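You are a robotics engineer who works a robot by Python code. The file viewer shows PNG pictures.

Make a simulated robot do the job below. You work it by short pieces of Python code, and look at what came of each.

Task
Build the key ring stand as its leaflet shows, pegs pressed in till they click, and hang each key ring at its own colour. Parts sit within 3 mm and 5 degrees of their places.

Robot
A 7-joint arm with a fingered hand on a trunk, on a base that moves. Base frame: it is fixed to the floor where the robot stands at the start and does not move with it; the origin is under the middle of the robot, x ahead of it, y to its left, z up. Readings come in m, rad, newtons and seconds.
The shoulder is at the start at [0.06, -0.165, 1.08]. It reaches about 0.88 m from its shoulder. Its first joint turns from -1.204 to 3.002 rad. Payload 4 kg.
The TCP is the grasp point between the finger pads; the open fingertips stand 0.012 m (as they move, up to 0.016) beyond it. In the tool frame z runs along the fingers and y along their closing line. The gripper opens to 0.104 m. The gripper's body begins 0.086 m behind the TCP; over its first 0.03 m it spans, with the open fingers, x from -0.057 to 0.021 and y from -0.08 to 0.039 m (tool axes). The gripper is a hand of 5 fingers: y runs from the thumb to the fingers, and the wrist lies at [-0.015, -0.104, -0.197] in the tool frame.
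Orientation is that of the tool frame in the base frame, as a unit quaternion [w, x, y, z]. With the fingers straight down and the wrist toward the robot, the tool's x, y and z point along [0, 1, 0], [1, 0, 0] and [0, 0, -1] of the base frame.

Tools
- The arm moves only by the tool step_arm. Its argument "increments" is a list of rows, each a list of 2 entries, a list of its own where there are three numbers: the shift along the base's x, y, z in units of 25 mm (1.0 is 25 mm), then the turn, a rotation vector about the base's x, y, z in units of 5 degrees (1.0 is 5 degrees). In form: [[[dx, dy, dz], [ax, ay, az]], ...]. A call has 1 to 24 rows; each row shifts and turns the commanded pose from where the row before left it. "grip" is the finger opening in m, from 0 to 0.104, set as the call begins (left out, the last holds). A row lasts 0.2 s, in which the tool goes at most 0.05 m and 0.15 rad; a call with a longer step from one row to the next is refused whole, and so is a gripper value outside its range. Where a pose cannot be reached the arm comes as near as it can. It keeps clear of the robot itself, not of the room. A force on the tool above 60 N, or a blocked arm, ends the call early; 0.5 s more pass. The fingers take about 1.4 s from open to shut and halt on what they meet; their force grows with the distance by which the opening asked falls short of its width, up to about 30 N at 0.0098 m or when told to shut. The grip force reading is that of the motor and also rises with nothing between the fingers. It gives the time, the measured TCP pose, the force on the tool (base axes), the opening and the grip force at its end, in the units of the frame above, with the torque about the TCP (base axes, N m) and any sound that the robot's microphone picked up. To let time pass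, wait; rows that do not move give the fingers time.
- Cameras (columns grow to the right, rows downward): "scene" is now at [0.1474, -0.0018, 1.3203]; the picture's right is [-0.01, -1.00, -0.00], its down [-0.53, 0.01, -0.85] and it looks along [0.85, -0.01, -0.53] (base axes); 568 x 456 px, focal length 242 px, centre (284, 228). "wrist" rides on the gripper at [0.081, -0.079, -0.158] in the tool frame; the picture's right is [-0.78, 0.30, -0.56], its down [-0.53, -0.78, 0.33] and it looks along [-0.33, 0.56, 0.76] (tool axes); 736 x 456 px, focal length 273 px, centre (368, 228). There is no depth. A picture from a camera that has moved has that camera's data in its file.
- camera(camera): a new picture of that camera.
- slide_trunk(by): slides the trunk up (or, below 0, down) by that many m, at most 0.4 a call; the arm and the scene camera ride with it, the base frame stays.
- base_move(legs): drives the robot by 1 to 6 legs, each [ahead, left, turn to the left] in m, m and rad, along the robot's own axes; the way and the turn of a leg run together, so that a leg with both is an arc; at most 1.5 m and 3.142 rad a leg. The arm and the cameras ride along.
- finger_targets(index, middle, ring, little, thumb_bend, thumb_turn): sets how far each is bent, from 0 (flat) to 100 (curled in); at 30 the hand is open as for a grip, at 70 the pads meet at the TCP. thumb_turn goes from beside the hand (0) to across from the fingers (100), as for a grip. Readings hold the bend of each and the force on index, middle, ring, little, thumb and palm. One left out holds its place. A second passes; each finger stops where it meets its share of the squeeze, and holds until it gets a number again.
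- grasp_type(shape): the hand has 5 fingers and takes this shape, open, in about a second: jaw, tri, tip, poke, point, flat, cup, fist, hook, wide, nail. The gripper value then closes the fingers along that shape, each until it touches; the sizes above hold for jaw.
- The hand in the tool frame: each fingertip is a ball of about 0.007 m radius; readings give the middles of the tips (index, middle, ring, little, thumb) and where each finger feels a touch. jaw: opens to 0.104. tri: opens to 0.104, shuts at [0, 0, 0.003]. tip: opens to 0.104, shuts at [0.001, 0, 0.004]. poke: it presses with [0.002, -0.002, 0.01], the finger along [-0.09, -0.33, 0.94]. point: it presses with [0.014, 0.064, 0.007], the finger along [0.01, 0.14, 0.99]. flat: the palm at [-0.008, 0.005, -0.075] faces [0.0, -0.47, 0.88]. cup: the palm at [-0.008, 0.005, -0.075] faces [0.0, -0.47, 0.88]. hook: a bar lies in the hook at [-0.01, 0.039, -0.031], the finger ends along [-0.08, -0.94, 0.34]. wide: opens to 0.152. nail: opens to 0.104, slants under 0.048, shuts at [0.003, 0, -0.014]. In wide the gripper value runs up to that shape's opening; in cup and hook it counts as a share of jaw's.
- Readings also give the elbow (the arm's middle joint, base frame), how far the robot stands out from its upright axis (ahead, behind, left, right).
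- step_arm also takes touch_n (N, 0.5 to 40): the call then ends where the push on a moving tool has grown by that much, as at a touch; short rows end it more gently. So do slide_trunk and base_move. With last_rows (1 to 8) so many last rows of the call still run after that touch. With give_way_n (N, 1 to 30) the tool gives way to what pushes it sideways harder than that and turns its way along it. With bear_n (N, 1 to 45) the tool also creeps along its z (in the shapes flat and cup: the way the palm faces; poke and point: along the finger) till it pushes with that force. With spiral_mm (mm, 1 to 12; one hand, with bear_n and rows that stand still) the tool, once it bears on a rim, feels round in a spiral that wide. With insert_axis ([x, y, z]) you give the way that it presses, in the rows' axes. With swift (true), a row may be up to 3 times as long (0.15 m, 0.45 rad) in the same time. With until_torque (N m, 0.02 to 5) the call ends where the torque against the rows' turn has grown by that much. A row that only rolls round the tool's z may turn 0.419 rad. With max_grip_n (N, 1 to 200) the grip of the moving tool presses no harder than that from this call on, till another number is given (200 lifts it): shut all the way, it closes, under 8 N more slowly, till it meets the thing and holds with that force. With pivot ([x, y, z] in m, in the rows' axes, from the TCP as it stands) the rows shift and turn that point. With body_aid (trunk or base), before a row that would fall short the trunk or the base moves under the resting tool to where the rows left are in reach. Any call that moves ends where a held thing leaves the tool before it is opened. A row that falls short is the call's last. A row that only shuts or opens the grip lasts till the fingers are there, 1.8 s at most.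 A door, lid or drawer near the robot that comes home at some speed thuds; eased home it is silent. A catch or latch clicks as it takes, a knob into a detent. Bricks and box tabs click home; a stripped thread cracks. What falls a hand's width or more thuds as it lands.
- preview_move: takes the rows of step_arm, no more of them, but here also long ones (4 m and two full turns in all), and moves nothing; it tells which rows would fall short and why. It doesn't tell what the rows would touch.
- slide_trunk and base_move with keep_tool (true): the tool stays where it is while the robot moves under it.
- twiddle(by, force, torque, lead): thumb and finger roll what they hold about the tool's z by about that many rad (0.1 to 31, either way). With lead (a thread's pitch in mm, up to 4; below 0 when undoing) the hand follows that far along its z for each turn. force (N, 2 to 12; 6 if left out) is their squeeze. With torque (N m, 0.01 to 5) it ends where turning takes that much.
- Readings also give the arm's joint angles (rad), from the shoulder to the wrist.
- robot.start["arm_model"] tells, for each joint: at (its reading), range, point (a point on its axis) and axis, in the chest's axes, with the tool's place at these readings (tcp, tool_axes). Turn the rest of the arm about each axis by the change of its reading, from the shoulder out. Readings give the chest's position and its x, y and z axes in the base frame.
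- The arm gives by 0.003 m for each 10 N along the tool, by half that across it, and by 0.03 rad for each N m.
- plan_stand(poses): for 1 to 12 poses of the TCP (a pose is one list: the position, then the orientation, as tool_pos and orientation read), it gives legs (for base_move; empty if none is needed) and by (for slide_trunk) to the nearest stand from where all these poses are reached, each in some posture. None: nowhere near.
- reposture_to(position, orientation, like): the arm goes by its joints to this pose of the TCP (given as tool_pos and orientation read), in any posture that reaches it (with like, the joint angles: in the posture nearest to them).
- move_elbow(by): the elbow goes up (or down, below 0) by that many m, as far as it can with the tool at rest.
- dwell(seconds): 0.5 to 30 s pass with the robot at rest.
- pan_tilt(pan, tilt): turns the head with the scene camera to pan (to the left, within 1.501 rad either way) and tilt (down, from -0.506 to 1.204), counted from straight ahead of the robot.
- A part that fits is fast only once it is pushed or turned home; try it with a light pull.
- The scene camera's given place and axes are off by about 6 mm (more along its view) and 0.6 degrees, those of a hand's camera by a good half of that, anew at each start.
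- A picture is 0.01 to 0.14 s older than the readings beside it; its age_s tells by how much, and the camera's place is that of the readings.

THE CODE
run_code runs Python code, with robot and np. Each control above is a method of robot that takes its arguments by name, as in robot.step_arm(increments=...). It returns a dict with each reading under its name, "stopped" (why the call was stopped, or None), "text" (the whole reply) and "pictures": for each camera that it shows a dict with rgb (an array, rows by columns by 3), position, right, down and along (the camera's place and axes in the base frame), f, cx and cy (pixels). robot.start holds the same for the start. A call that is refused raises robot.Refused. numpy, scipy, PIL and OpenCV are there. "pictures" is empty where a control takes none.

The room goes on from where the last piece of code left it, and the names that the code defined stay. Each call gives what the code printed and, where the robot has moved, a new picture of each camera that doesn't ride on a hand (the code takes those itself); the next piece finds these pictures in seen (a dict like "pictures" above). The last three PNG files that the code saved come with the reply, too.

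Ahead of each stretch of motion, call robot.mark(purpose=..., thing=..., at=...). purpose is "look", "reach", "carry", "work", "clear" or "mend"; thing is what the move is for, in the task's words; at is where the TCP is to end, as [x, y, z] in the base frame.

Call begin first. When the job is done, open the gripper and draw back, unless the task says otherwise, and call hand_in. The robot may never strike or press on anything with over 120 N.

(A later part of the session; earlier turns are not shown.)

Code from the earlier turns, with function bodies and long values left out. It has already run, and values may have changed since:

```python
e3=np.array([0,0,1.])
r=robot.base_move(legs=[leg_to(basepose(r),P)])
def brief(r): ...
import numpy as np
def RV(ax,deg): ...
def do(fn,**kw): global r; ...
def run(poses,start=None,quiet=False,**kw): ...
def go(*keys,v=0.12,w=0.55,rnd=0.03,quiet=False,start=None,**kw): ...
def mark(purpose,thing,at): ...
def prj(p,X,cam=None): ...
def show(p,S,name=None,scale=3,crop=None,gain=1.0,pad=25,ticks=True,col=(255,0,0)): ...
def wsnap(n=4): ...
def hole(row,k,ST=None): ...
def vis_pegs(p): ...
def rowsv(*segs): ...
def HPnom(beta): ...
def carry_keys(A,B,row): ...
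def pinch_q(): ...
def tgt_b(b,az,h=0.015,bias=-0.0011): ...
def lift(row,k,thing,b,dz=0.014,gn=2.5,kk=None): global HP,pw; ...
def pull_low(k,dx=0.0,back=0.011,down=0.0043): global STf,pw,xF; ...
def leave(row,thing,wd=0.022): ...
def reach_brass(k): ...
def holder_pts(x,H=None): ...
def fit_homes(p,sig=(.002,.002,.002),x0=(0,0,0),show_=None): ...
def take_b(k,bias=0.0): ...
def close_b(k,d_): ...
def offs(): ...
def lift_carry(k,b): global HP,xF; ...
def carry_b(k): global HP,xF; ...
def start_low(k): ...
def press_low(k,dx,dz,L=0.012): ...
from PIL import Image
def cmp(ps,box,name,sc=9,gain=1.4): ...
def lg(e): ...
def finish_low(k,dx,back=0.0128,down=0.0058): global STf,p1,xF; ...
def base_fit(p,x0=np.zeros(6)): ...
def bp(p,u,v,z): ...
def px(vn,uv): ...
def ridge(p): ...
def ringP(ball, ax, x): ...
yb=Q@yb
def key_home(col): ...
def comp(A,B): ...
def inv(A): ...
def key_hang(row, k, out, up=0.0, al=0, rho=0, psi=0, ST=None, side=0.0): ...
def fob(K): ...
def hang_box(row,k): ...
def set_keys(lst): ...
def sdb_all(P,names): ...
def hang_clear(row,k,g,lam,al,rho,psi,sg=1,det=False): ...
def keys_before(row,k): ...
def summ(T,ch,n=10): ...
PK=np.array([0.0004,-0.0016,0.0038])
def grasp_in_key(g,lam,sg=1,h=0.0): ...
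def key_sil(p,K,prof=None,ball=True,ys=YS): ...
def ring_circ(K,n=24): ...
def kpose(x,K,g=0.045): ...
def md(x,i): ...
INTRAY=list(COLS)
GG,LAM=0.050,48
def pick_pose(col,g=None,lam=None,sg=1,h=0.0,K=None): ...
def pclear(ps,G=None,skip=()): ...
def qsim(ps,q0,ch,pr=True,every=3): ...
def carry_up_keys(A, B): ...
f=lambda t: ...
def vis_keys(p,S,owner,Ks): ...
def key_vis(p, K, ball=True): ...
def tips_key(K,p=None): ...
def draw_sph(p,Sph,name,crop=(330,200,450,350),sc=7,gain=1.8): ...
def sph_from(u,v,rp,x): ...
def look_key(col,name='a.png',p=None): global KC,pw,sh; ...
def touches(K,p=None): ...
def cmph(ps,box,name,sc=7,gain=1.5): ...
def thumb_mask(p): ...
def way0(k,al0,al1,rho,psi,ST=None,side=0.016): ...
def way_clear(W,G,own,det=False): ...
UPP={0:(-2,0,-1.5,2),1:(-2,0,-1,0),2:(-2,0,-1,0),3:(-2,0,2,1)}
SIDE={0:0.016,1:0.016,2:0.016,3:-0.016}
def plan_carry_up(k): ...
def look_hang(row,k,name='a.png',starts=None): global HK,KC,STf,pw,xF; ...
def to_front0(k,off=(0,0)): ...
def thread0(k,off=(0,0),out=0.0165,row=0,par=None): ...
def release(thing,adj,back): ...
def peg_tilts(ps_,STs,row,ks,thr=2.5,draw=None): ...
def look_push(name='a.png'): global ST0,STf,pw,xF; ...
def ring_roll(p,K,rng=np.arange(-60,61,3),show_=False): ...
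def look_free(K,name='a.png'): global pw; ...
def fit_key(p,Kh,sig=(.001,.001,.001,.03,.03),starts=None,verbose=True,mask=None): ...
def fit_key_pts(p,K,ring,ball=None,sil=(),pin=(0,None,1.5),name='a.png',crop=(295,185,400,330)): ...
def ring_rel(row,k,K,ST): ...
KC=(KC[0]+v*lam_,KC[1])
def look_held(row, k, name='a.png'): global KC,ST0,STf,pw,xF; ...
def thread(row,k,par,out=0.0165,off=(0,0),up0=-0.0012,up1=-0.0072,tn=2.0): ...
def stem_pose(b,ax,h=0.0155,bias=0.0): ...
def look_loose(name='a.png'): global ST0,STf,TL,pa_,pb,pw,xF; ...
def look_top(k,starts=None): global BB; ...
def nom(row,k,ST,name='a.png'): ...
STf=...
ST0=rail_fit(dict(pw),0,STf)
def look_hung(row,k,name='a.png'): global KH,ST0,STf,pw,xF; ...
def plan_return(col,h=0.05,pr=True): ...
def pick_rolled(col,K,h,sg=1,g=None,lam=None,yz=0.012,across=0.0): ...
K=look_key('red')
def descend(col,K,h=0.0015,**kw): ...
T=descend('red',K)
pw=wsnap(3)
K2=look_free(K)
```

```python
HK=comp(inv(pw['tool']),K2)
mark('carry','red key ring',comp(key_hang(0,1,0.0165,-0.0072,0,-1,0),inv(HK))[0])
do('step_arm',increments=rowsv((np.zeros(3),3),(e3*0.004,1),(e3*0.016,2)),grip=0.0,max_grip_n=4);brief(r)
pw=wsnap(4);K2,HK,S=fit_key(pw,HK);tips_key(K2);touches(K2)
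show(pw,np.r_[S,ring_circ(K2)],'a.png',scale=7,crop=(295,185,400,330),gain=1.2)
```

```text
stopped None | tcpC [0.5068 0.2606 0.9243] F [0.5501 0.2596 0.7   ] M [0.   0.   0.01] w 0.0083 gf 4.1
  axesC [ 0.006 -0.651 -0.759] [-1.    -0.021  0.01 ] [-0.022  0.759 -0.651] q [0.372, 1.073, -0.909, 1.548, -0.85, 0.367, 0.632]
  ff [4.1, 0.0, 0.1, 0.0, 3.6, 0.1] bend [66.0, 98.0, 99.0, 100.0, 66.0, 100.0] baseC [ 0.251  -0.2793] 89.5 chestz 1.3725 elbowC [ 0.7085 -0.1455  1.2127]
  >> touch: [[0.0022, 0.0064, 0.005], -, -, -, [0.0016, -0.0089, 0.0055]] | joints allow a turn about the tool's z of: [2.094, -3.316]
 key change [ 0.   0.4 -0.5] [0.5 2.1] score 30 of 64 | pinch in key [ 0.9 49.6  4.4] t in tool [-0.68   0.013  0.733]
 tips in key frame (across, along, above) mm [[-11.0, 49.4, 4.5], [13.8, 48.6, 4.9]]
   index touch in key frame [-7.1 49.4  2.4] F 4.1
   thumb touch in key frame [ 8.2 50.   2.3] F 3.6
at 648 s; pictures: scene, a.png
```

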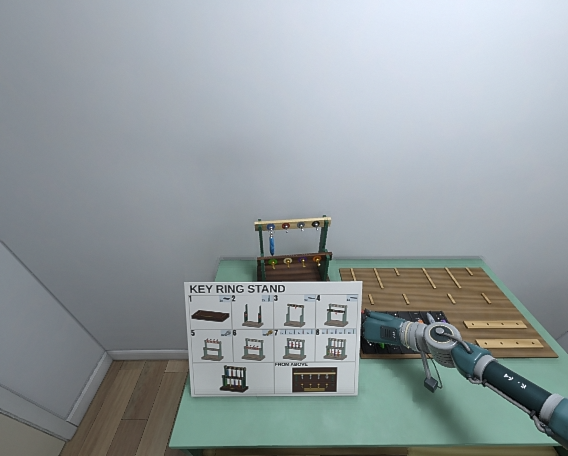

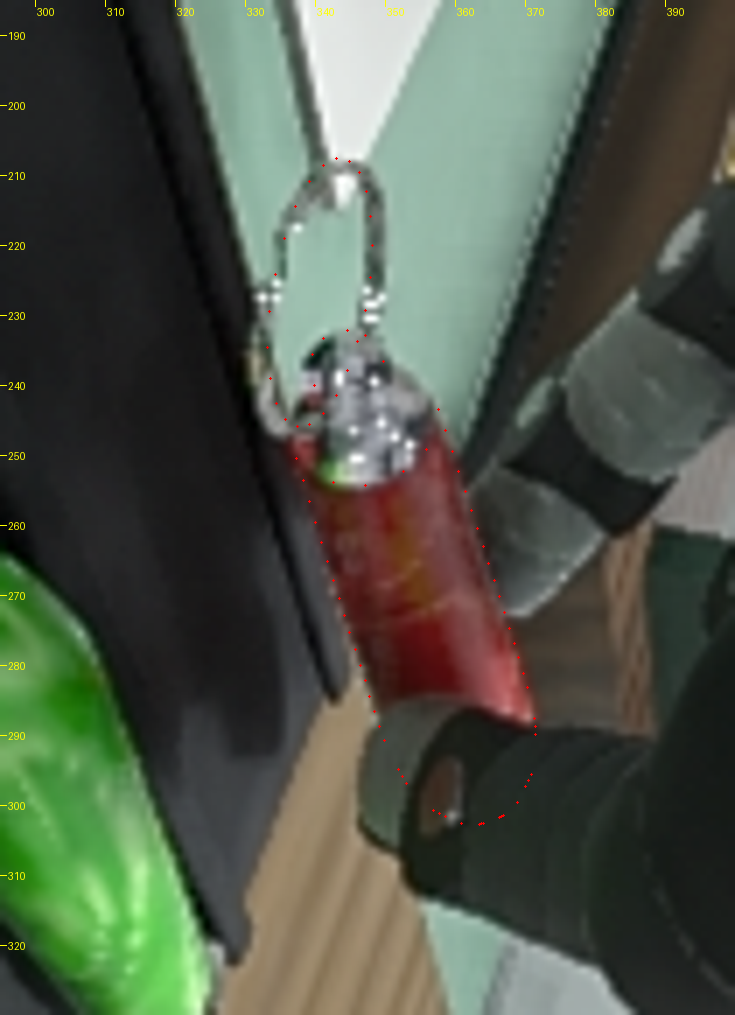

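```python
INTRAY.remove('red');keys_before(0,1)
ps=plan_carry_up(1)
for sd in (0.016,-0.016):
    print(sd,way_clear(way0(1,*UPP[1],side=sd),inv(HK),'sp1',det=True))
```

```text
check: n 25 arm (0.051, 'leaflet', 24) hand (0.039, 'leaflet', 24) ikerr 0.0 jmargin 0.45 q end [ 1.6   0.14 -2.04  1.29 -2.33  1.54 -0.04] elbow [0.451 0.119 1.372]
25 183.0 [(0.01, 'fob-sp1', -1, 22), (0.013, 'fob-sp2', -1, 21), (0.021, 'fob-sp3', -1, 19), (0.022, 'sp2', 34, 20), (0.034, 'sp3', 34, 18)]
[ 1.494  0.178 -1.873  1.293 -2.474  1.614 -0.122  0.     0.464  0.116  1.34   0.051] min q6 0.36
0.016 [(0.0059, 'fob-sp1', -1, 1), (0.0065, 'fob-sp1', -1, 2), (0.0071, 'fob-lowrail', -1, 3), (0.0073, 'fob-sp1', -1, 0), (0.011, 'key00', 36, 4)]
-0.016 [(0.005, 'fob-sp1', -1, 1), (0.0059, 'fob-sp1', -1, 2), (0.0062, 'fob-sp1', -1, 0), (0.0071, 'fob-lowrail', -1, 3), (0.011, 'key00', 36, 4)]
at 648 s; pictures: none, as the robot has not moved
```

```python
run(ps)
look_hang(0,1)
```

```text
stopped None | tcpC [0.2924 0.423  1.1109] F [-0.2342 -0.2741  0.7   ] M [-0.0234 -0.0274 -0.03  ] w 0.0082 gf 3.6
  axesC [-0.055  0.711  0.701] [0.997 0.071 0.005] [-0.046  0.699 -0.713] q [1.485, 0.192, -1.843, 1.312, -2.489, 1.641, -0.131]
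  ff [3.9, 0.1, 0.0, 0.1, 3.6, 0.1] bend [66.0, 98.0, 100.0, 100.0, 66.0, 100.0] baseC [ 0.251  -0.2793] 89.5 chestz 1.3704 elbowC [0.4639 0.1163 1.34  ]
  >> touch: [[0.0015, 0.0063, 0.0051], -, -, -, [0.0011, -0.0071, 0.0056]] | joints allow a turn about the tool's z of: [4.363, -1.047]
 key change [-0.4 -0.8 -0.6] [-0.8 -0.5] score 25 of 64 | pinch in key [ 1.3 50.4  5. ] t in tool [-0.669  0.005  0.743]
 base shift [ 0.4 -1.7  2. ] yaw -0.22 sway 0.11 rock L,R [0.12 0.21] score 183
 ring centre vs hole (right,up,out) mm [15.9 38.5 45.1] fob dir [ 0.01  -0.999 -0.046] normal [-0.   -0.05  1.  ]
at 656 s; pictures: scene, a.png
```

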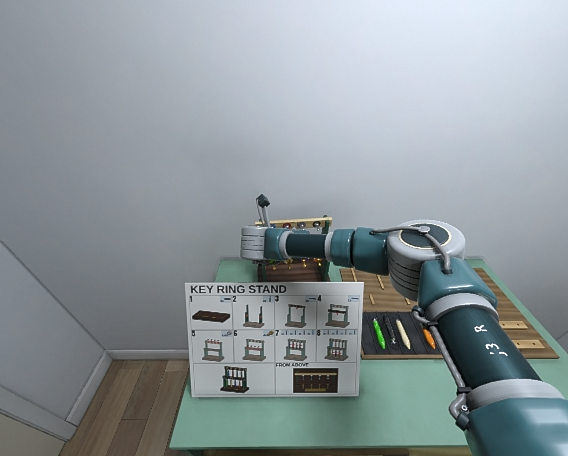

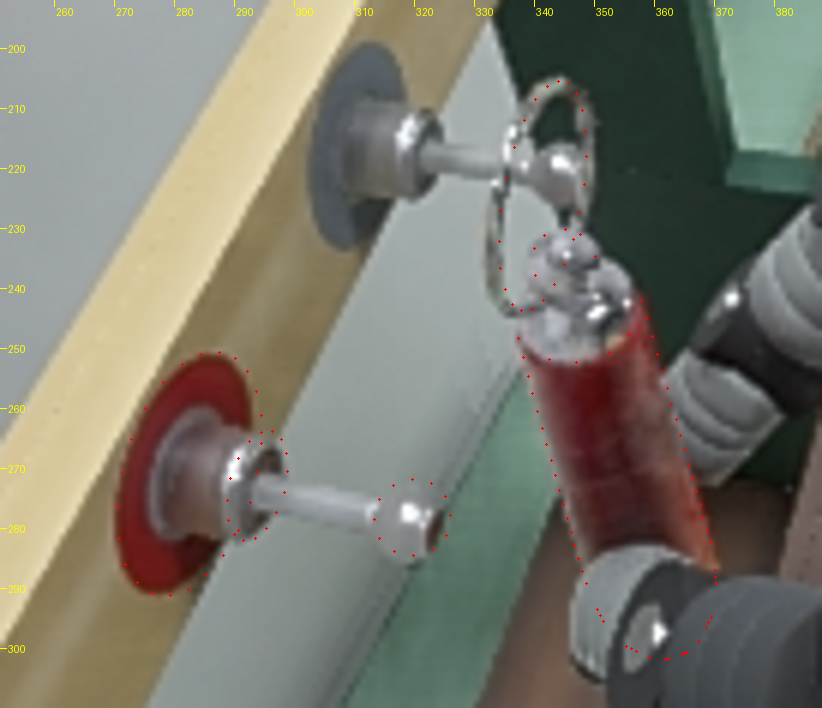

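```python
to_front0(1)
look_held(0,1,'b.png')
```

```text
stopped None | tcpC [0.2774 0.4332 1.0711] F [ 0.3159 -0.0145 -0.6   ] M [-0.0096 -0.0027  0.01  ] w 0.0082 gf 3.3
  axesC [-0.062  0.718  0.693] [0.997 0.076 0.01 ] [-0.046  0.691 -0.721] q [1.419, 0.112, -1.869, 1.175, -2.512, 1.58, -0.131]
  ff [3.9, 0.1, 0.0, 0.0, 3.6, 0.0] bend [66.0, 98.0, 100.0, 100.0, 66.0, 100.0] baseC [ 0.251  -0.2793] 89.5 chestz 1.3704 elbowC [0.4378 0.112  1.3156]
  >> touch: [[0.0013, 0.0073, 0.0049], -, -, -, [0.0023, -0.0076, 0.0053]] | joints allow a turn about the tool's z of: [4.363, -1.047]
 key change [-0.1  0.1 -0.4] [-0.9  0.1] score 26 of 64 | pinch in key [ 1.4 50.1  5.5] t in tool [-0.657  0.006  0.754]
 base shift [ 0.7 -0.5  0.9] yaw -0.18 sway 0.01 rock L,R [0.1  0.18] score 179
 ring centre vs hole (right,up,out) mm [ 0.1  0.  35.1] fob dir [ 0.018 -0.999 -0.051] normal [ 0.   -0.05  1.  ]
 base shift [ 0.7 -0.5  0.9] yaw -0.15 sway 0.0 rock L,R [0.12 0.15] score 179
fit med|res| px [(0.36, 141)]
 change [-0.5  0.2  0.1] mm [ 0.88 -0.17 -0.14] deg  sd [0.1 0.1 0.1] [0.26 0.1  0.08]
 ring centre vs hole (right,up,out) mm [ 0.6  0.6 35.4] fob dir [ 0.013 -0.999 -0.035] normal [ 0.   -0.04  1.  ]
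at 657 s; pictures: scene, a.png, b.png
```

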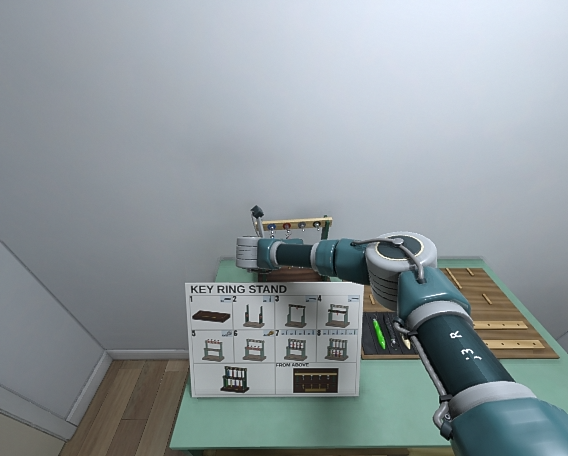

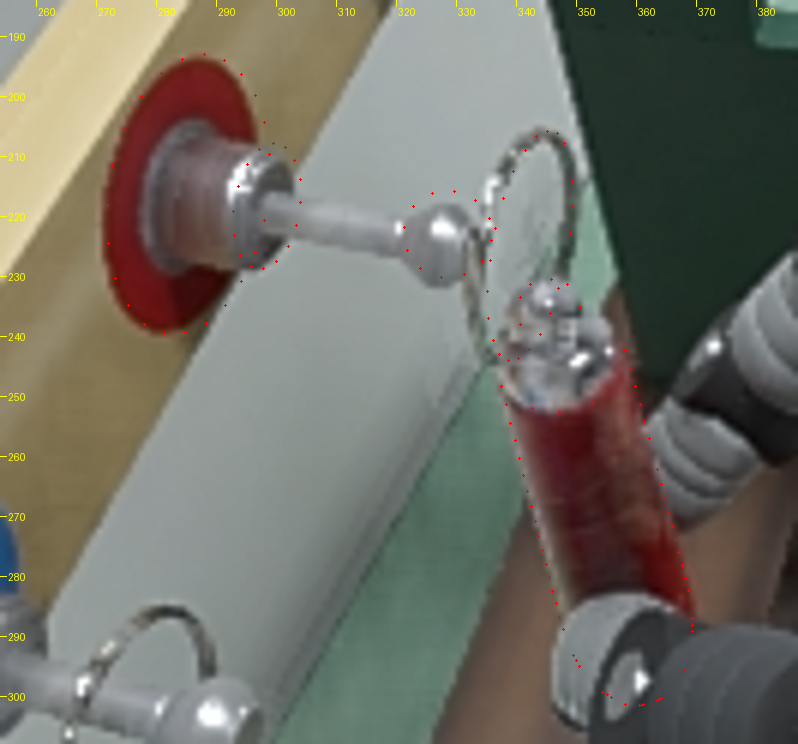

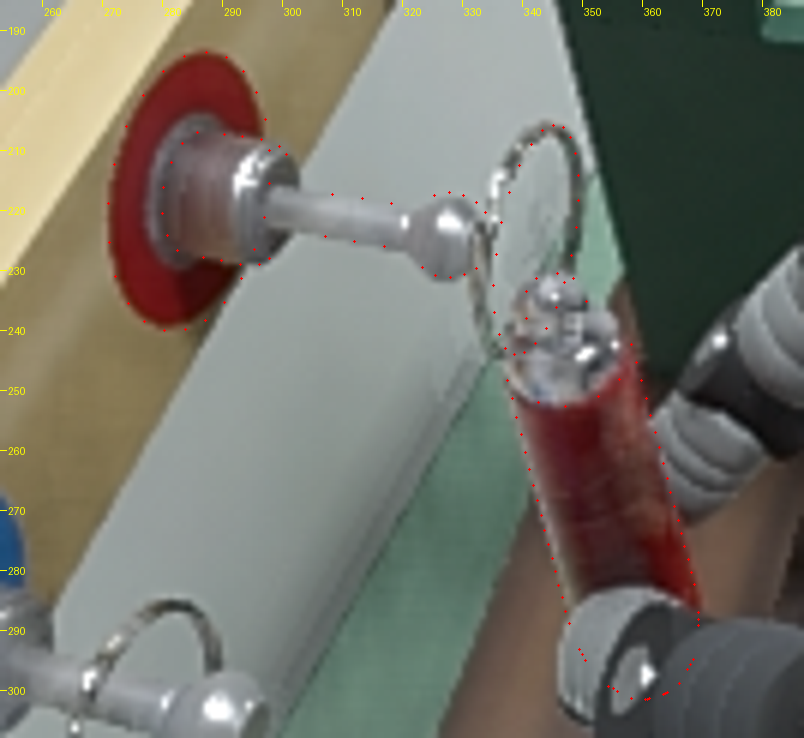

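```python
KC,HK=fit_key_pts(pw,KC,[(345,206),(340,208.5),(336.3,215),(333.7,224),(332.7,233),(334.5,241),(348.5,210),(349,218),(348,227)],sil=[(339,253),(342,264),(345.5,276),(358,246),(363,262),(368,281)],pin=(0.5,None,3.6),name='b.png')
ring_rel(0,1,KC,ST0)
thread(0,1,(-2,0,-0.5,2))
```

```text
cost 3.7 pinch in key [ 0.5 48.8  4.9] t,b in tool [-0.684 -0.026  0.729] [ 0.05 -1.    0.01]
 ring centre vs hole (right,up,out) mm [ 1.9 -1.  33.8] fob dir [-0.019 -1.     0.001] normal [-0.05  0.    1.  ]
stopped None | tcpC [0.2747 0.4505 1.0659] F [0.0563 0.5356 0.3   ] M [ 0.0151 -0.0165  0.01  ] w 0.0082 gf 3.8
  axesC [-0.091  0.713  0.695] [0.995 0.094 0.034] [-0.041  0.694 -0.718] q [1.405, 0.065, -1.885, 1.063, -2.522, 1.524, -0.178]
  ff [3.9, 0.0, 0.0, 0.0, 3.6, 0.1] bend [66.0, 98.0, 100.0, 100.0, 66.0, 100.0] baseC [ 0.251  -0.2793] 89.5 chestz 1.3704 elbowC [0.4187 0.1162 1.3086]
  >> touch: [[0.0017, 0.0072, 0.005], -, -, -, [0.0016, -0.0085, 0.0047]] | joints allow a turn about the tool's z of: [4.363, -1.047]
 base shift [-0.9 -1.7  0.9] yaw -0.09 sway 0.06 rock L,R [0.13 0.16] score 143
fit med|res| px [(0.37, 130)]
 change [-0.4  0.2 -0.1] mm [ 0.76 -0.21 -0.19] deg  sd [0.1 0.1 0.1] [0.26 0.09 0.08]
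 ring centre vs hole (right,up,out) mm [ 0.2 -6.8 15.6] fob dir [ 0.005 -1.    -0.002] normal [-0.03 -0.    1.  ]
at 659 s; pictures: scene, b.png, a.png
```

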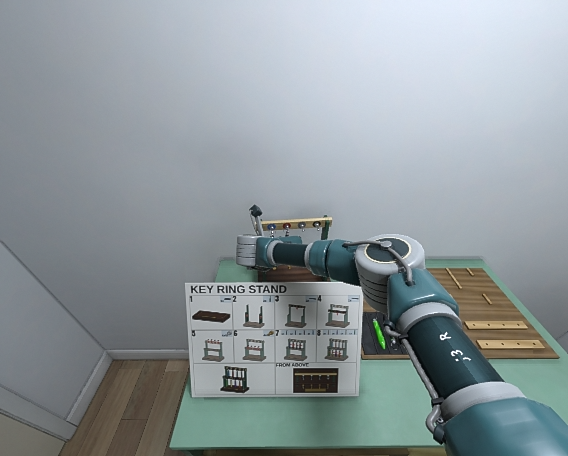

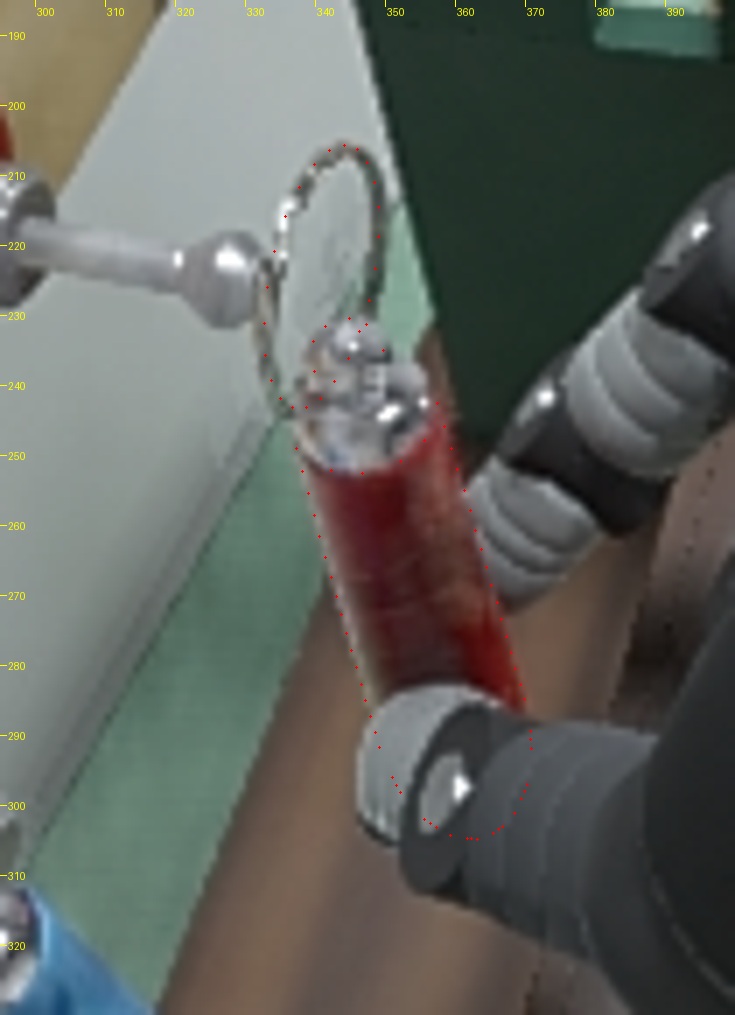

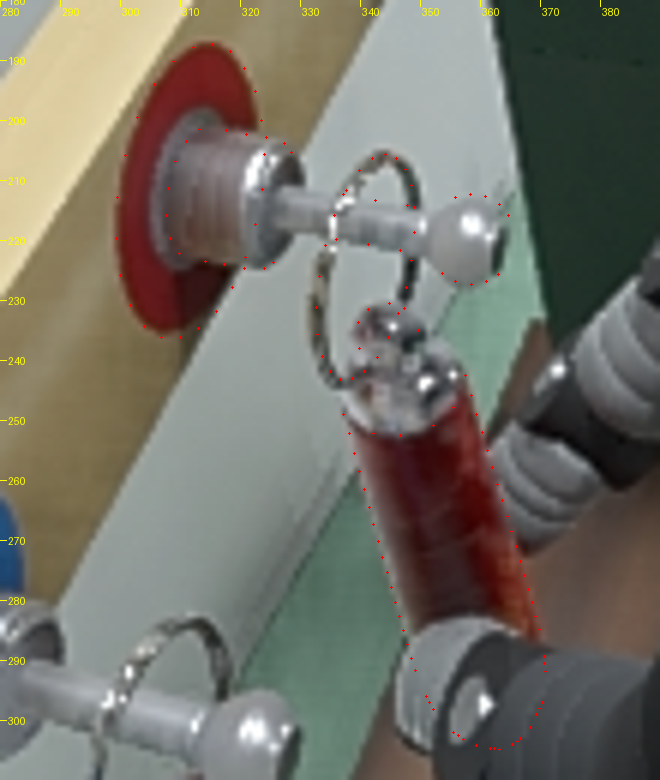

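```python
release('red key ring',-e3*0.0011-yb*0.0005,-yb*0.024+e3*0.028)
hang_box(0,1);look_hung(0,1)
ps=plan_return('grey',pr=False)
```

```text
stopped None | tcpC [0.2773 0.4248 1.0931] F [ 0.3867  0.8369 -0.2   ] M [ 0.    0.   -0.01] w 0.0248 gf 0.1
  axesC [-0.091  0.713  0.695] [0.995 0.094 0.034] [-0.041  0.694 -0.718] q [1.459, 0.133, -1.871, 1.25, -2.503, 1.625, -0.14]
  ff [0.0, 0.1, 0.0, 0.0, 0.1, 0.0] bend [59.0, 93.0, 95.0, 96.0, 61.0, 100.0] baseC [ 0.251  -0.2793] 89.5 chestz 1.3704 elbowC [0.4432 0.1161 1.3275]
  >> joints allow a turn about the tool's z of: [4.363, -1.047]
 base shift [-0.3 -0.3  1.3] yaw -0.16 sway 0.13 rock L,R [0.32 0.29] score 184
fit med|res| px [(0.4, 136)]
 change [-0.4  0.1  0.1] mm [ 0.6  -0.06 -0.09] deg  sd [0.1 0.1 0.2] [0.28 0.12 0.1 ]
 key change [ 0.6 -0.1 -1.3] [1.3 0.5] score 21 of 64 | pinch in key [-0.6 21.1 30. ] t in tool [-0.707 -0.024  0.707]
 ring centre vs hole (right,up,out) mm [-0.9 -7.7 14.5] fob dir [ 0.006 -1.     0.023] normal [-0.    0.02  1.  ]
0 1 tilt right,up deg [-1.3  0.3] sd [1.2 1.8] base [ 0.   0.1 -0.3] score 34 of 53
check: n 26 arm (0.044, 'leaflet', 0) hand (0.033, 'leaflet', 0) ikerr 0.0001 jmargin 0.41 q end [ 0.68  1.19 -1.23  0.92 -0.21  0.99  0.12] elbow [ 0.726 -0.124  1.262]
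26 186.0 [(0.015, 'key01', 34, 0), (0.018, 'sp2', 24, 1), (0.027, 'sp3', 24, 2), (0.031, 'sp3', 34, 3), (0.034, 'rings', 34, 25), (0.04, 'rings', 34, 24)]
[ 0.479  1.138 -0.84   0.916 -0.469  1.026  0.233  0.     0.72  -0.137  1.237  0.149] min q6 1.03
at 662 s; pictures: scene, a.png
```

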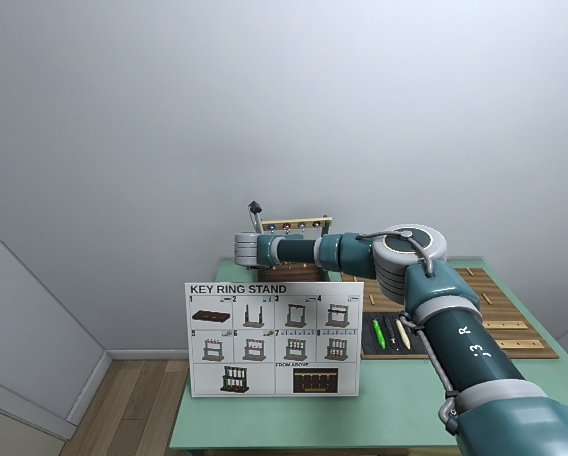

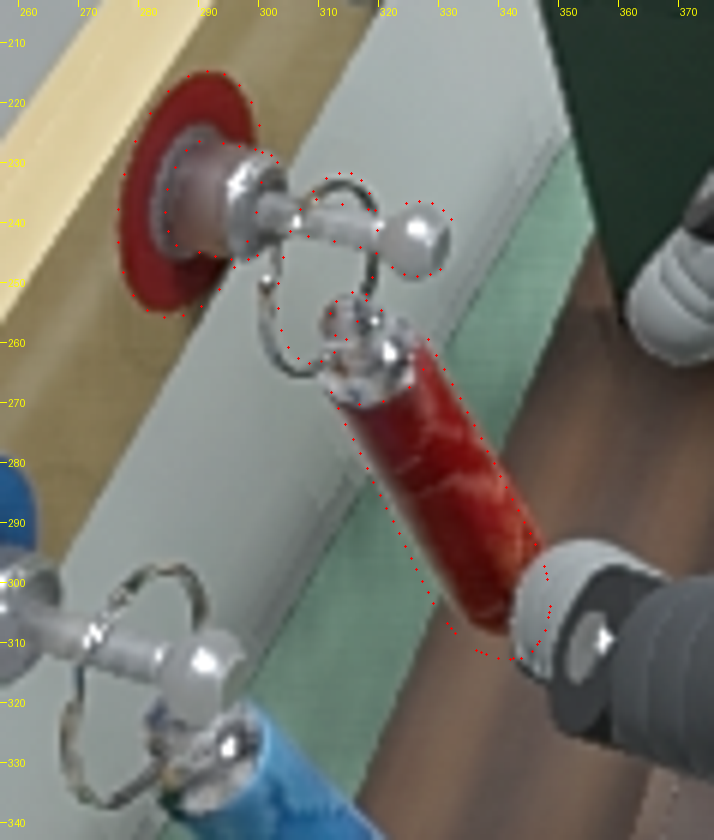

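```python
mark('reach','grey key ring',pick_pose('grey')[0])
run(ps,grip=0.026);
K=look_key('grey')
```

```text
stopped None | tcpC [0.7224 0.2586 0.9517] F [ 0.0399 -0.5083 -0.7   ] M [ 0.0123 -0.0069 -0.02  ] w 0.0248 gf 0.0
  axesC [-0.019 -0.646 -0.763] [-0.998 -0.028  0.048] [-0.052  0.763 -0.644] q [0.449, 1.14, -0.805, 0.944, -0.483, 1.007, 0.237]
  ff [0.0, 0.1, 0.0, 0.0, 0.1, 0.1] bend [59.0, 93.0, 95.0, 96.0, 61.0, 100.0] baseC [ 0.251  -0.2793] 89.5 chestz 1.3706 elbowC [ 0.7208 -0.1438  1.2405]
  >> joints allow a turn about the tool's z of: [6.283, -2.793]
 tray shift [-0.1 -0.7  0.5] sd [0.1 0.2 0.1] score 171 of 303 | own [ 0.  -0.6] -0.4 score 46 of 64
 tips in key frame (across, along, above) mm [[-23.4, 51.1, 50.9], [17.7, 51.6, 50.3]]
at 670 s; pictures: scene, a.png
```

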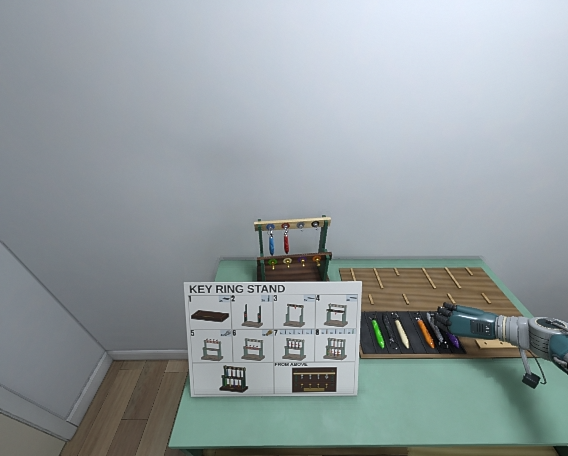

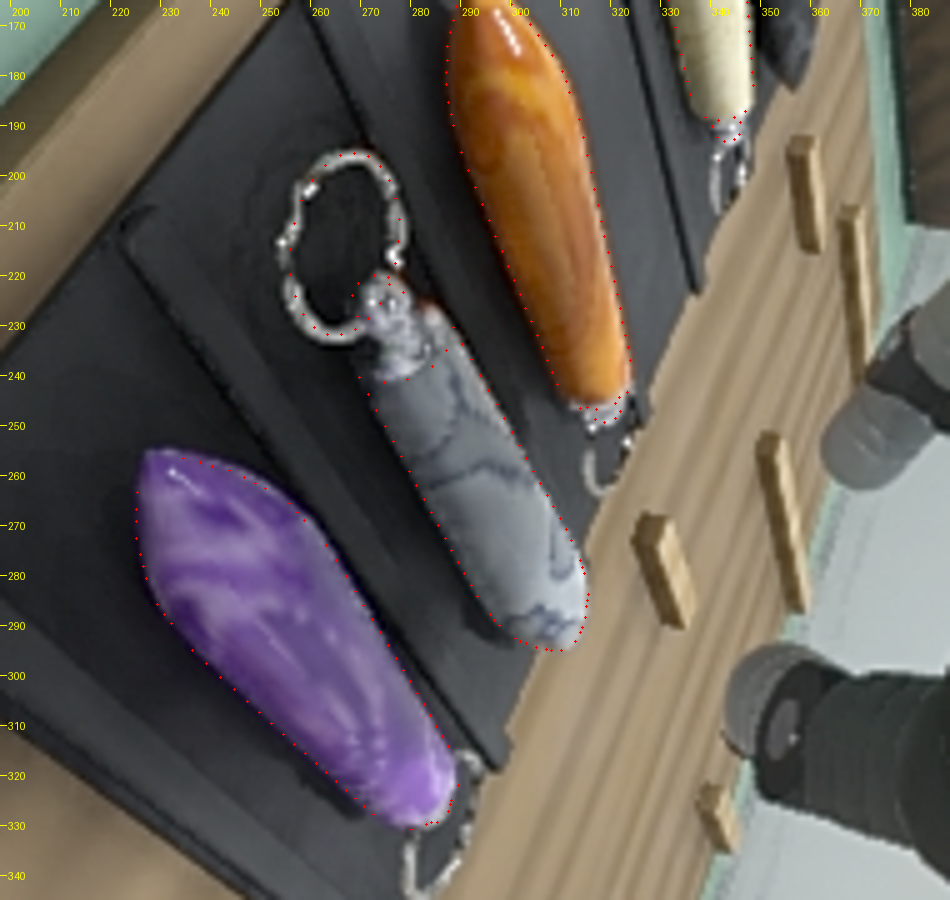

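```python
def come_down(col,K,**kw):
    T=pick_rolled(col,K,0.015,**kw)
    go((T[0]+e3*0.012,T[1]),T,start=pw['tool'],v=0.07,w=0.3,quiet=True,grip=0.0205)
    K1=look_key(col)
    Km=((K[0]+K1[0])/2,K[1]);print(' look diff',((K1[0]-K[0])*1000).round(1));tips_key(Km)
    return Km
K=come_down('grey',K)
Tt=pw['tips'][[0,4]]@pw['tool'][1].T+pw['tool'][0];ac=((Tt-K[0])@K[1])[:,0]
if abs(ac.mean()+0.0015)<0.002:
    T=descend('grey',K);pw=wsnap(3);tips_key(K);touches(K)
```

```text
tray shift [-0.5 -1.4 -0. ] sd [0.1 0.2 0.1] score 152 of 298 | own [ 0.2 -0.6] -0.3 score 38 of 64
 tips in key frame (across, along, above) mm [[-18.6, 50.5, 15.8], [16.5, 51.5, 16.2]]
 look diff [-0.2 -0.7 -0.6]
 tips in key frame (across, along, above) mm [[-18.7, 50.1, 15.6], [16.4, 51.2, 15.9]]
stopped stopped in row 4: the force on the tool changed by as much as was asked; the commanded pose now lies on the row's line, as far along as the tool got | tcpC [0.7227 0.2578 0.9032] F [ 0.1361 -0.4811  2.    ] M [ 0.0192  0.0054 -0.03  ] w 0.0214 gf 0.1
  axesC [ 0.007 -0.649 -0.761] [-1.    -0.018  0.007] [-0.018  0.761 -0.649] q [0.463, 1.03, -0.817, 0.792, -0.522, 1.021, 0.147]
  ff [0.3, 0.1, 0.0, 0.0, 0.8, 0.0] bend [62.0, 93.0, 95.0, 96.0, 63.0, 100.0] baseC [ 0.251  -0.2793] 89.5 chestz 1.3706 elbowC [ 0.7019 -0.1274  1.2118]
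  >> touch: [-, -, -, -, [0.0029, -0.0206, 0.0119]] | joints allow a turn about the tool's z of: [6.283, -2.618] | stopped in row 4: the force on the tool changed by as much as was asked; the commanded pose now lies on the row's line, as far along as the tool got
 tips in key frame (across, along, above) mm [[-19.3, 49.4, 2.7], [15.8, 50.9, 4.1]]
   thumb touch in key frame [18.1 55.1 -4.6] F 0.8
at 673 s; pictures: scene, a.png
```

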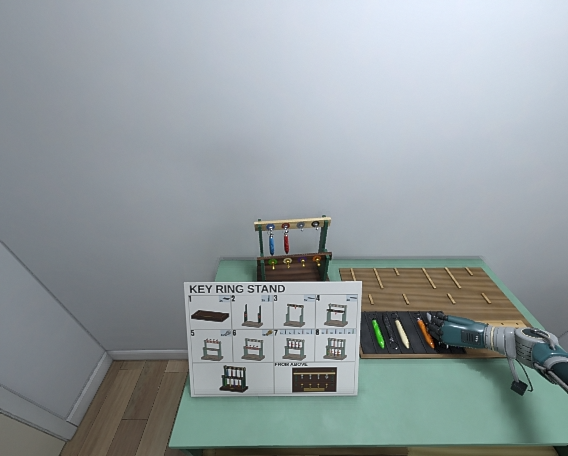

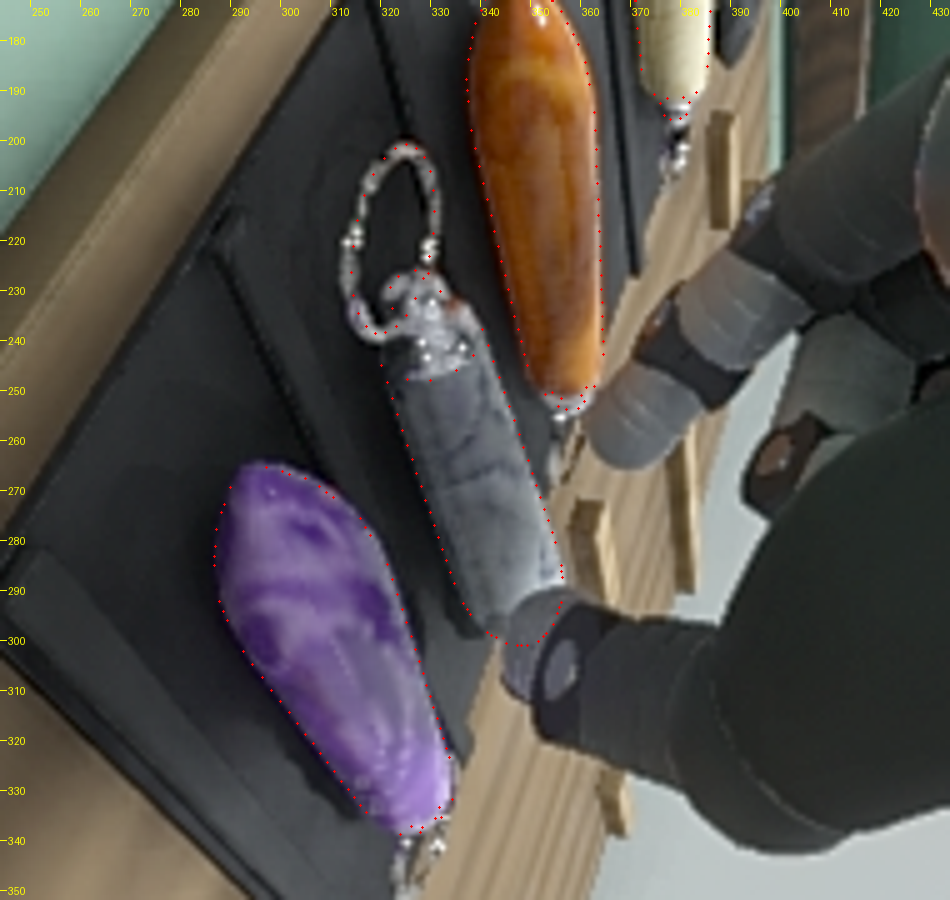

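```python
def pinch_lift(col,K,row,k,dest):
    global HK,pw,K2
    HK=comp(inv(pw['tool']),K)
    do('step_arm',increments=rowsv((np.zeros(3),1)),grip=0.0,max_grip_n=4);print(' closed',r['stopped'],r['width'],r['finger forces'])
    if r['stopped'] or min(r['finger forces'][0],r['finger forces'][4])<0.4: 
        K2=look_free(K);return False
    mark('carry',col+' key ring',dest)
    do('step_arm',increments=rowsv((np.zeros(3),2),(e3*0.004,1),(e3*0.016,2)),grip=0.0,max_grip_n=4);brief(r)
    pw=wsnap(4);K2,HK,S=fit_key(pw,HK);tips_key(K2);touches(K2)
    c=prj(pw,K2[0]+K2[1][:,1]*0.035)[0]
    show(pw,np.r_[S,ring_circ(K2)],'a.png',scale=7,crop=(int(c[0]-58),int(c[1]-75),int(c[0]+48),int(c[1]+65)),gain=1.2);return True
pinch_lift('grey',K,0,2,comp(key_hang(0,2,0.0165,-0.0072,0,-1,0),grasp_in_key(GG,LAM))[0])
```

```text
closed None 0.0051 [2.8, 0.0, 0.1, 0.0, 1.8, 0.0]
stopped None | tcpC [0.7235 0.2568 0.923 ] F [ 0.2451 -0.866   0.5   ] M [0.0165 0.0151 0.01  ] w 0.0064 gf 3.1
  axesC [ 0.007 -0.649 -0.761] [-1.    -0.018  0.007] [-0.018  0.761 -0.649] q [0.449, 1.087, -0.812, 0.88, -0.515, 0.991, 0.19]
  ff [3.4, 0.0, 0.0, 0.0, 3.1, 0.0] bend [64.0, 96.0, 98.0, 99.0, 67.0, 100.0] baseC [ 0.251  -0.2793] 89.5 chestz 1.3712 elbowC [ 0.7118 -0.1349  1.2243]
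  >> touch: [[0.0013, 0.0073, 0.0064], -, -, -, [0.0015, -0.0064, 0.0058]] | joints allow a turn about the tool's z of: [6.283, -2.618]
 key change [-1.5 -0.2 -0.3] [1.5 0.6] score 29 of 64 | pinch in key [ 0.8 50.5  3.1] t in tool [-0.686 -0.017  0.727]
 tips in key frame (across, along, above) mm [[-13.7, 50.8, 1.6], [11.4, 51.3, 3.5]]
   index touch in key frame [-8.1 51.6  0.8] F 3.4
   thumb touch in key frame [ 5.6 51.3  0.9] F 3.1
at 675 s; pictures: scene, a.png
```

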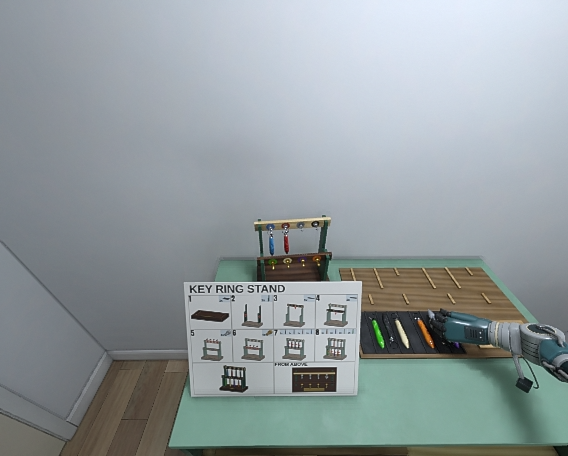

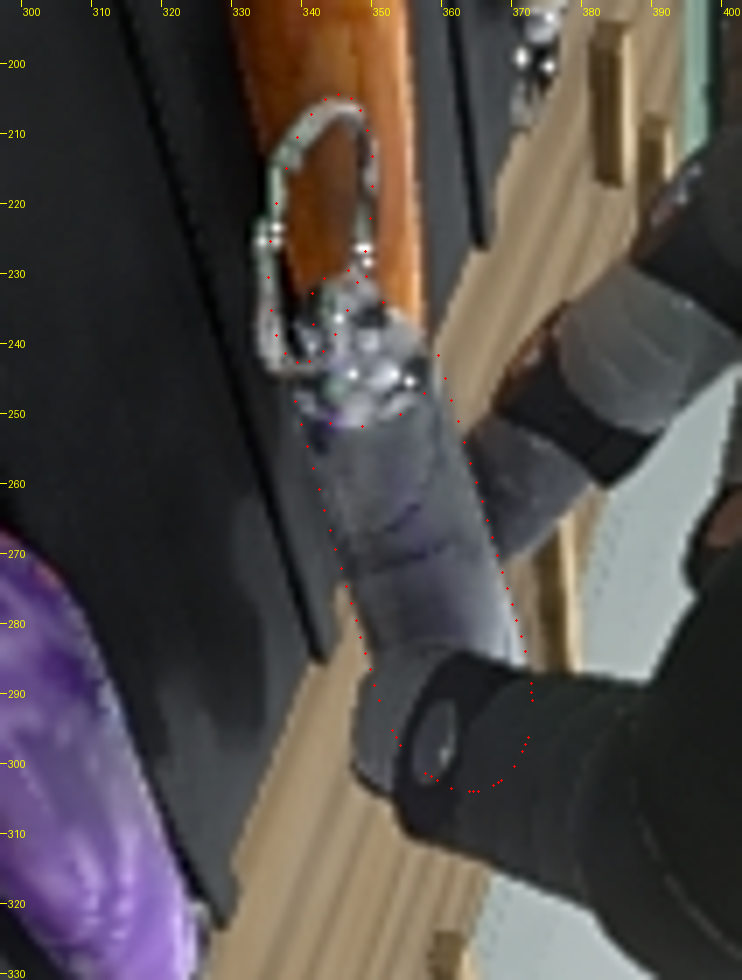

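```python
K2,HK=fit_key_pts(pw,K2,[(345.5,206),(340,209.5),(336.5,216),(335,225),(335,235),(336,242),(349,209),(349.3,218),(348.7,226)],sil=[(340.5,255),(345,270),(348.2,281),(360.5,250),(365.5,265),(370.5,282)],pin=(0.5,None,3.6))
INTRAY.remove('grey');keys_before(0,2)
ps=plan_carry_up(2)
for sd in (0.016,-0.016):
    print(sd,way_clear(way0(2,*UPP[2],side=sd),inv(HK),'sp2',det=True))
```

```text
cost 3.1 pinch in key [ 0.7 49.6  3.6] t,b in tool [-0.688 -0.016  0.725] [ 0.01 -1.   -0.01]
check: n 25 arm (0.047, 'leaflet', 24) hand (0.037, 'leaflet', 24) ikerr 0.0 jmargin 0.44 q end [ 1.61  0.24 -2.07  1.37 -2.38  1.5  -0.05] elbow [0.489 0.114 1.375]
25 185.0 [(0.01, 'fob-sp2', -1, 22), (0.014, 'fob-sp3', -1, 21), (0.019, 'fob-sp3', -1, 20), (0.028, 'sp3', 34, 19), (0.04, 'sp3', 34, 18)]
[ 1.482  0.296 -1.859  1.367 -2.55   1.595 -0.161  0.     0.504  0.109  1.336  0.047] min q6 0.97
0.016 [(0.0059, 'fob-sp2', -1, 1), (0.0065, 'fob-sp2', -1, 2), (0.0071, 'fob-lowrail', -1, 3), (0.0073, 'fob-sp2', -1, 0), (0.0102, 'leaflet', 0, 3)]
-0.016 [(0.005, 'fob-sp2', -1, 1), (0.0059, 'fob-sp2', -1, 2), (0.0062, 'fob-sp2', -1, 0), (0.0071, 'fob-lowrail', -1, 3), (0.0102, 'leaflet', 0, 3)]
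at 675 s; pictures: a.png
```

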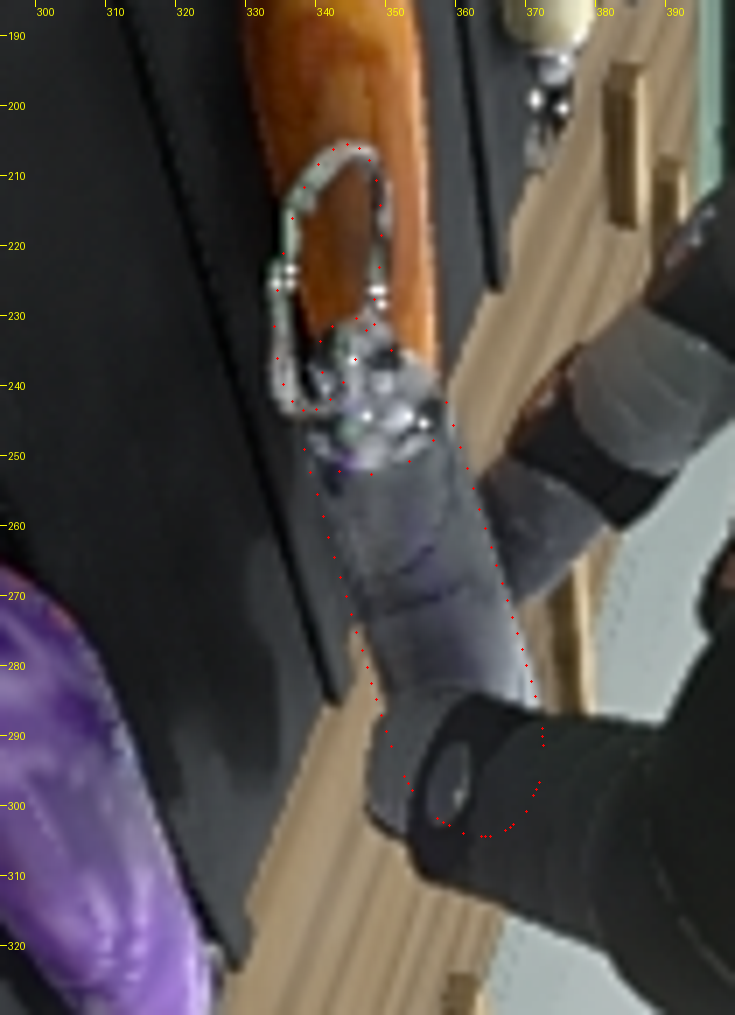

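```python
run(ps)
look_held(0,2)
def to_front(k,par=None,side=None):
    G=inv(HK);W=way0(k,*(par or UPP[k]),ST=STf,side=SIDE[k] if side is None else side)
    Ts=[comp(K_,G) for K_ in W]
    mid=(Ts[0][0]*0.55+Ts[1][0]*0.45,Ts[0][1])
    go(mid,Ts[1],Ts[2],start=pw['tool'],v=0.05,w=0.3,rnd=0.004,quiet=True);brief(r)
    look_held(0,k)
```

```text
stopped None | tcpC [0.3372 0.4291 1.1127] F [-0.5356  0.0563 -0.3   ] M [-0.0329  0.0427  0.02  ] w 0.0088 gf 3.1
  axesC [-0.084  0.699  0.71 ] [0.996 0.087 0.032] [-0.04   0.71  -0.703] q [1.478, 0.305, -1.84, 1.388, -2.557, 1.616, -0.164]
  ff [3.4, 0.1, 0.1, 0.0, 3.0, 0.1] bend [65.0, 97.0, 99.0, 100.0, 67.0, 100.0] baseC [ 0.251  -0.2793] 89.5 chestz 1.3718 elbowC [0.5035 0.1054 1.3352]
  >> touch: [[0.0016, 0.0078, 0.0046], -, -, -, [0.0024, -0.0067, 0.005]] | joints allow a turn about the tool's z of: [4.538, -0.873]
 base shift [ 1.1 -1.4  1.1] yaw -0.19 sway -0.06 rock L,R [0.14 0.04] score 117
fit med|res| px [(0.42, 122)]
 change [ 0.2  0.2 -0. ] mm [0.58 0.03 0.03] deg  sd [0.1 0.3 0.3] [0.26 0.19 0.14]
 ring centre vs hole (right,up,out) mm [11.9 40.3 43.7] fob dir [ 0.014 -1.    -0.024] normal [ 0.   -0.02  1.  ]
at 682 s; pictures: scene, a.png
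```

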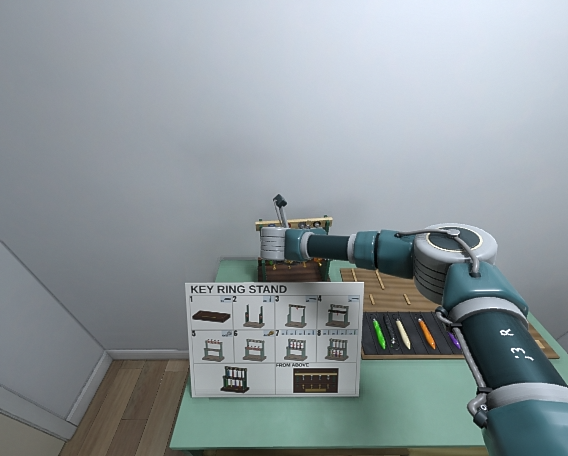

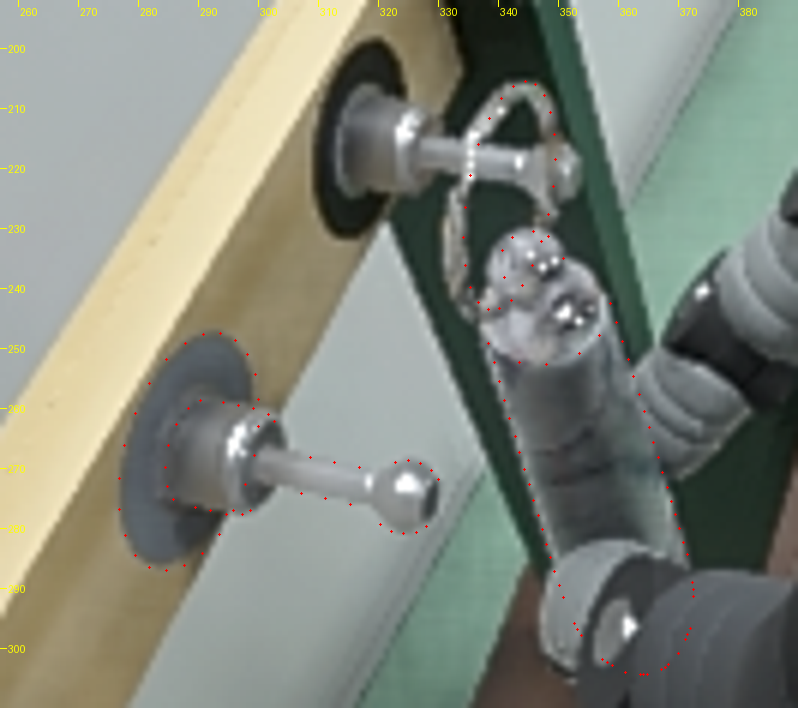

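```python
to_front(2)
def rel(row,k):
    hp,n=hole(row,k,ST0);Rr=ST0[3+row][1][1];return Rr.T@(KC[0]-KC[1][:,1]*0.010-hp)*1000
e=rel(0,2)
Image.open('a.png').save('b.png')
if abs(e[0])<2.5 and abs(e[1])<2.5: thread(0,2,(-2,0,-0.5,2))
```

```text
stopped None | tcpC [0.3268 0.4383 1.0745] F [-0.4103  0.7153 -0.4   ] M [-0.0069 -0.0123  0.01  ] w 0.007 gf 3.0
  axesC [-0.083  0.693  0.717] [0.996 0.087 0.031] [-0.041  0.716 -0.697] q [1.412, 0.243, -1.864, 1.274, -2.595, 1.555, -0.136]
  ff [3.4, 0.0, 0.1, 0.0, 3.3, 0.1] bend [65.0, 97.0, 99.0, 100.0, 68.0, 100.0] baseC [ 0.251  -0.2793] 89.5 chestz 1.3718 elbowC [0.4824 0.1068 1.3142]
  >> touch: [[0.0025, 0.0076, 0.0063], -, -, -, [0.0014, -0.007, 0.0045]] | joints allow a turn about the tool's z of: [4.538, -0.873]
 base shift [ 0.7 -0.9  0.2] yaw -0.2 sway -0.07 rock L,R [0.03 0.12] score 112
fit med|res| px [(0.35, 123)]
 change [ 0.   0.3 -0.1] mm [ 0.81 -0.02 -0.1 ] deg  sd [0.1 0.2 0.2] [0.26 0.12 0.12]
 ring centre vs hole (right,up,out) mm [ 3.4  1.6 35.8] fob dir [ 0.015 -1.    -0.027] normal [ 0.   -0.03  1.  ]
at 684 s; pictures: scene, a.png, b.png
```

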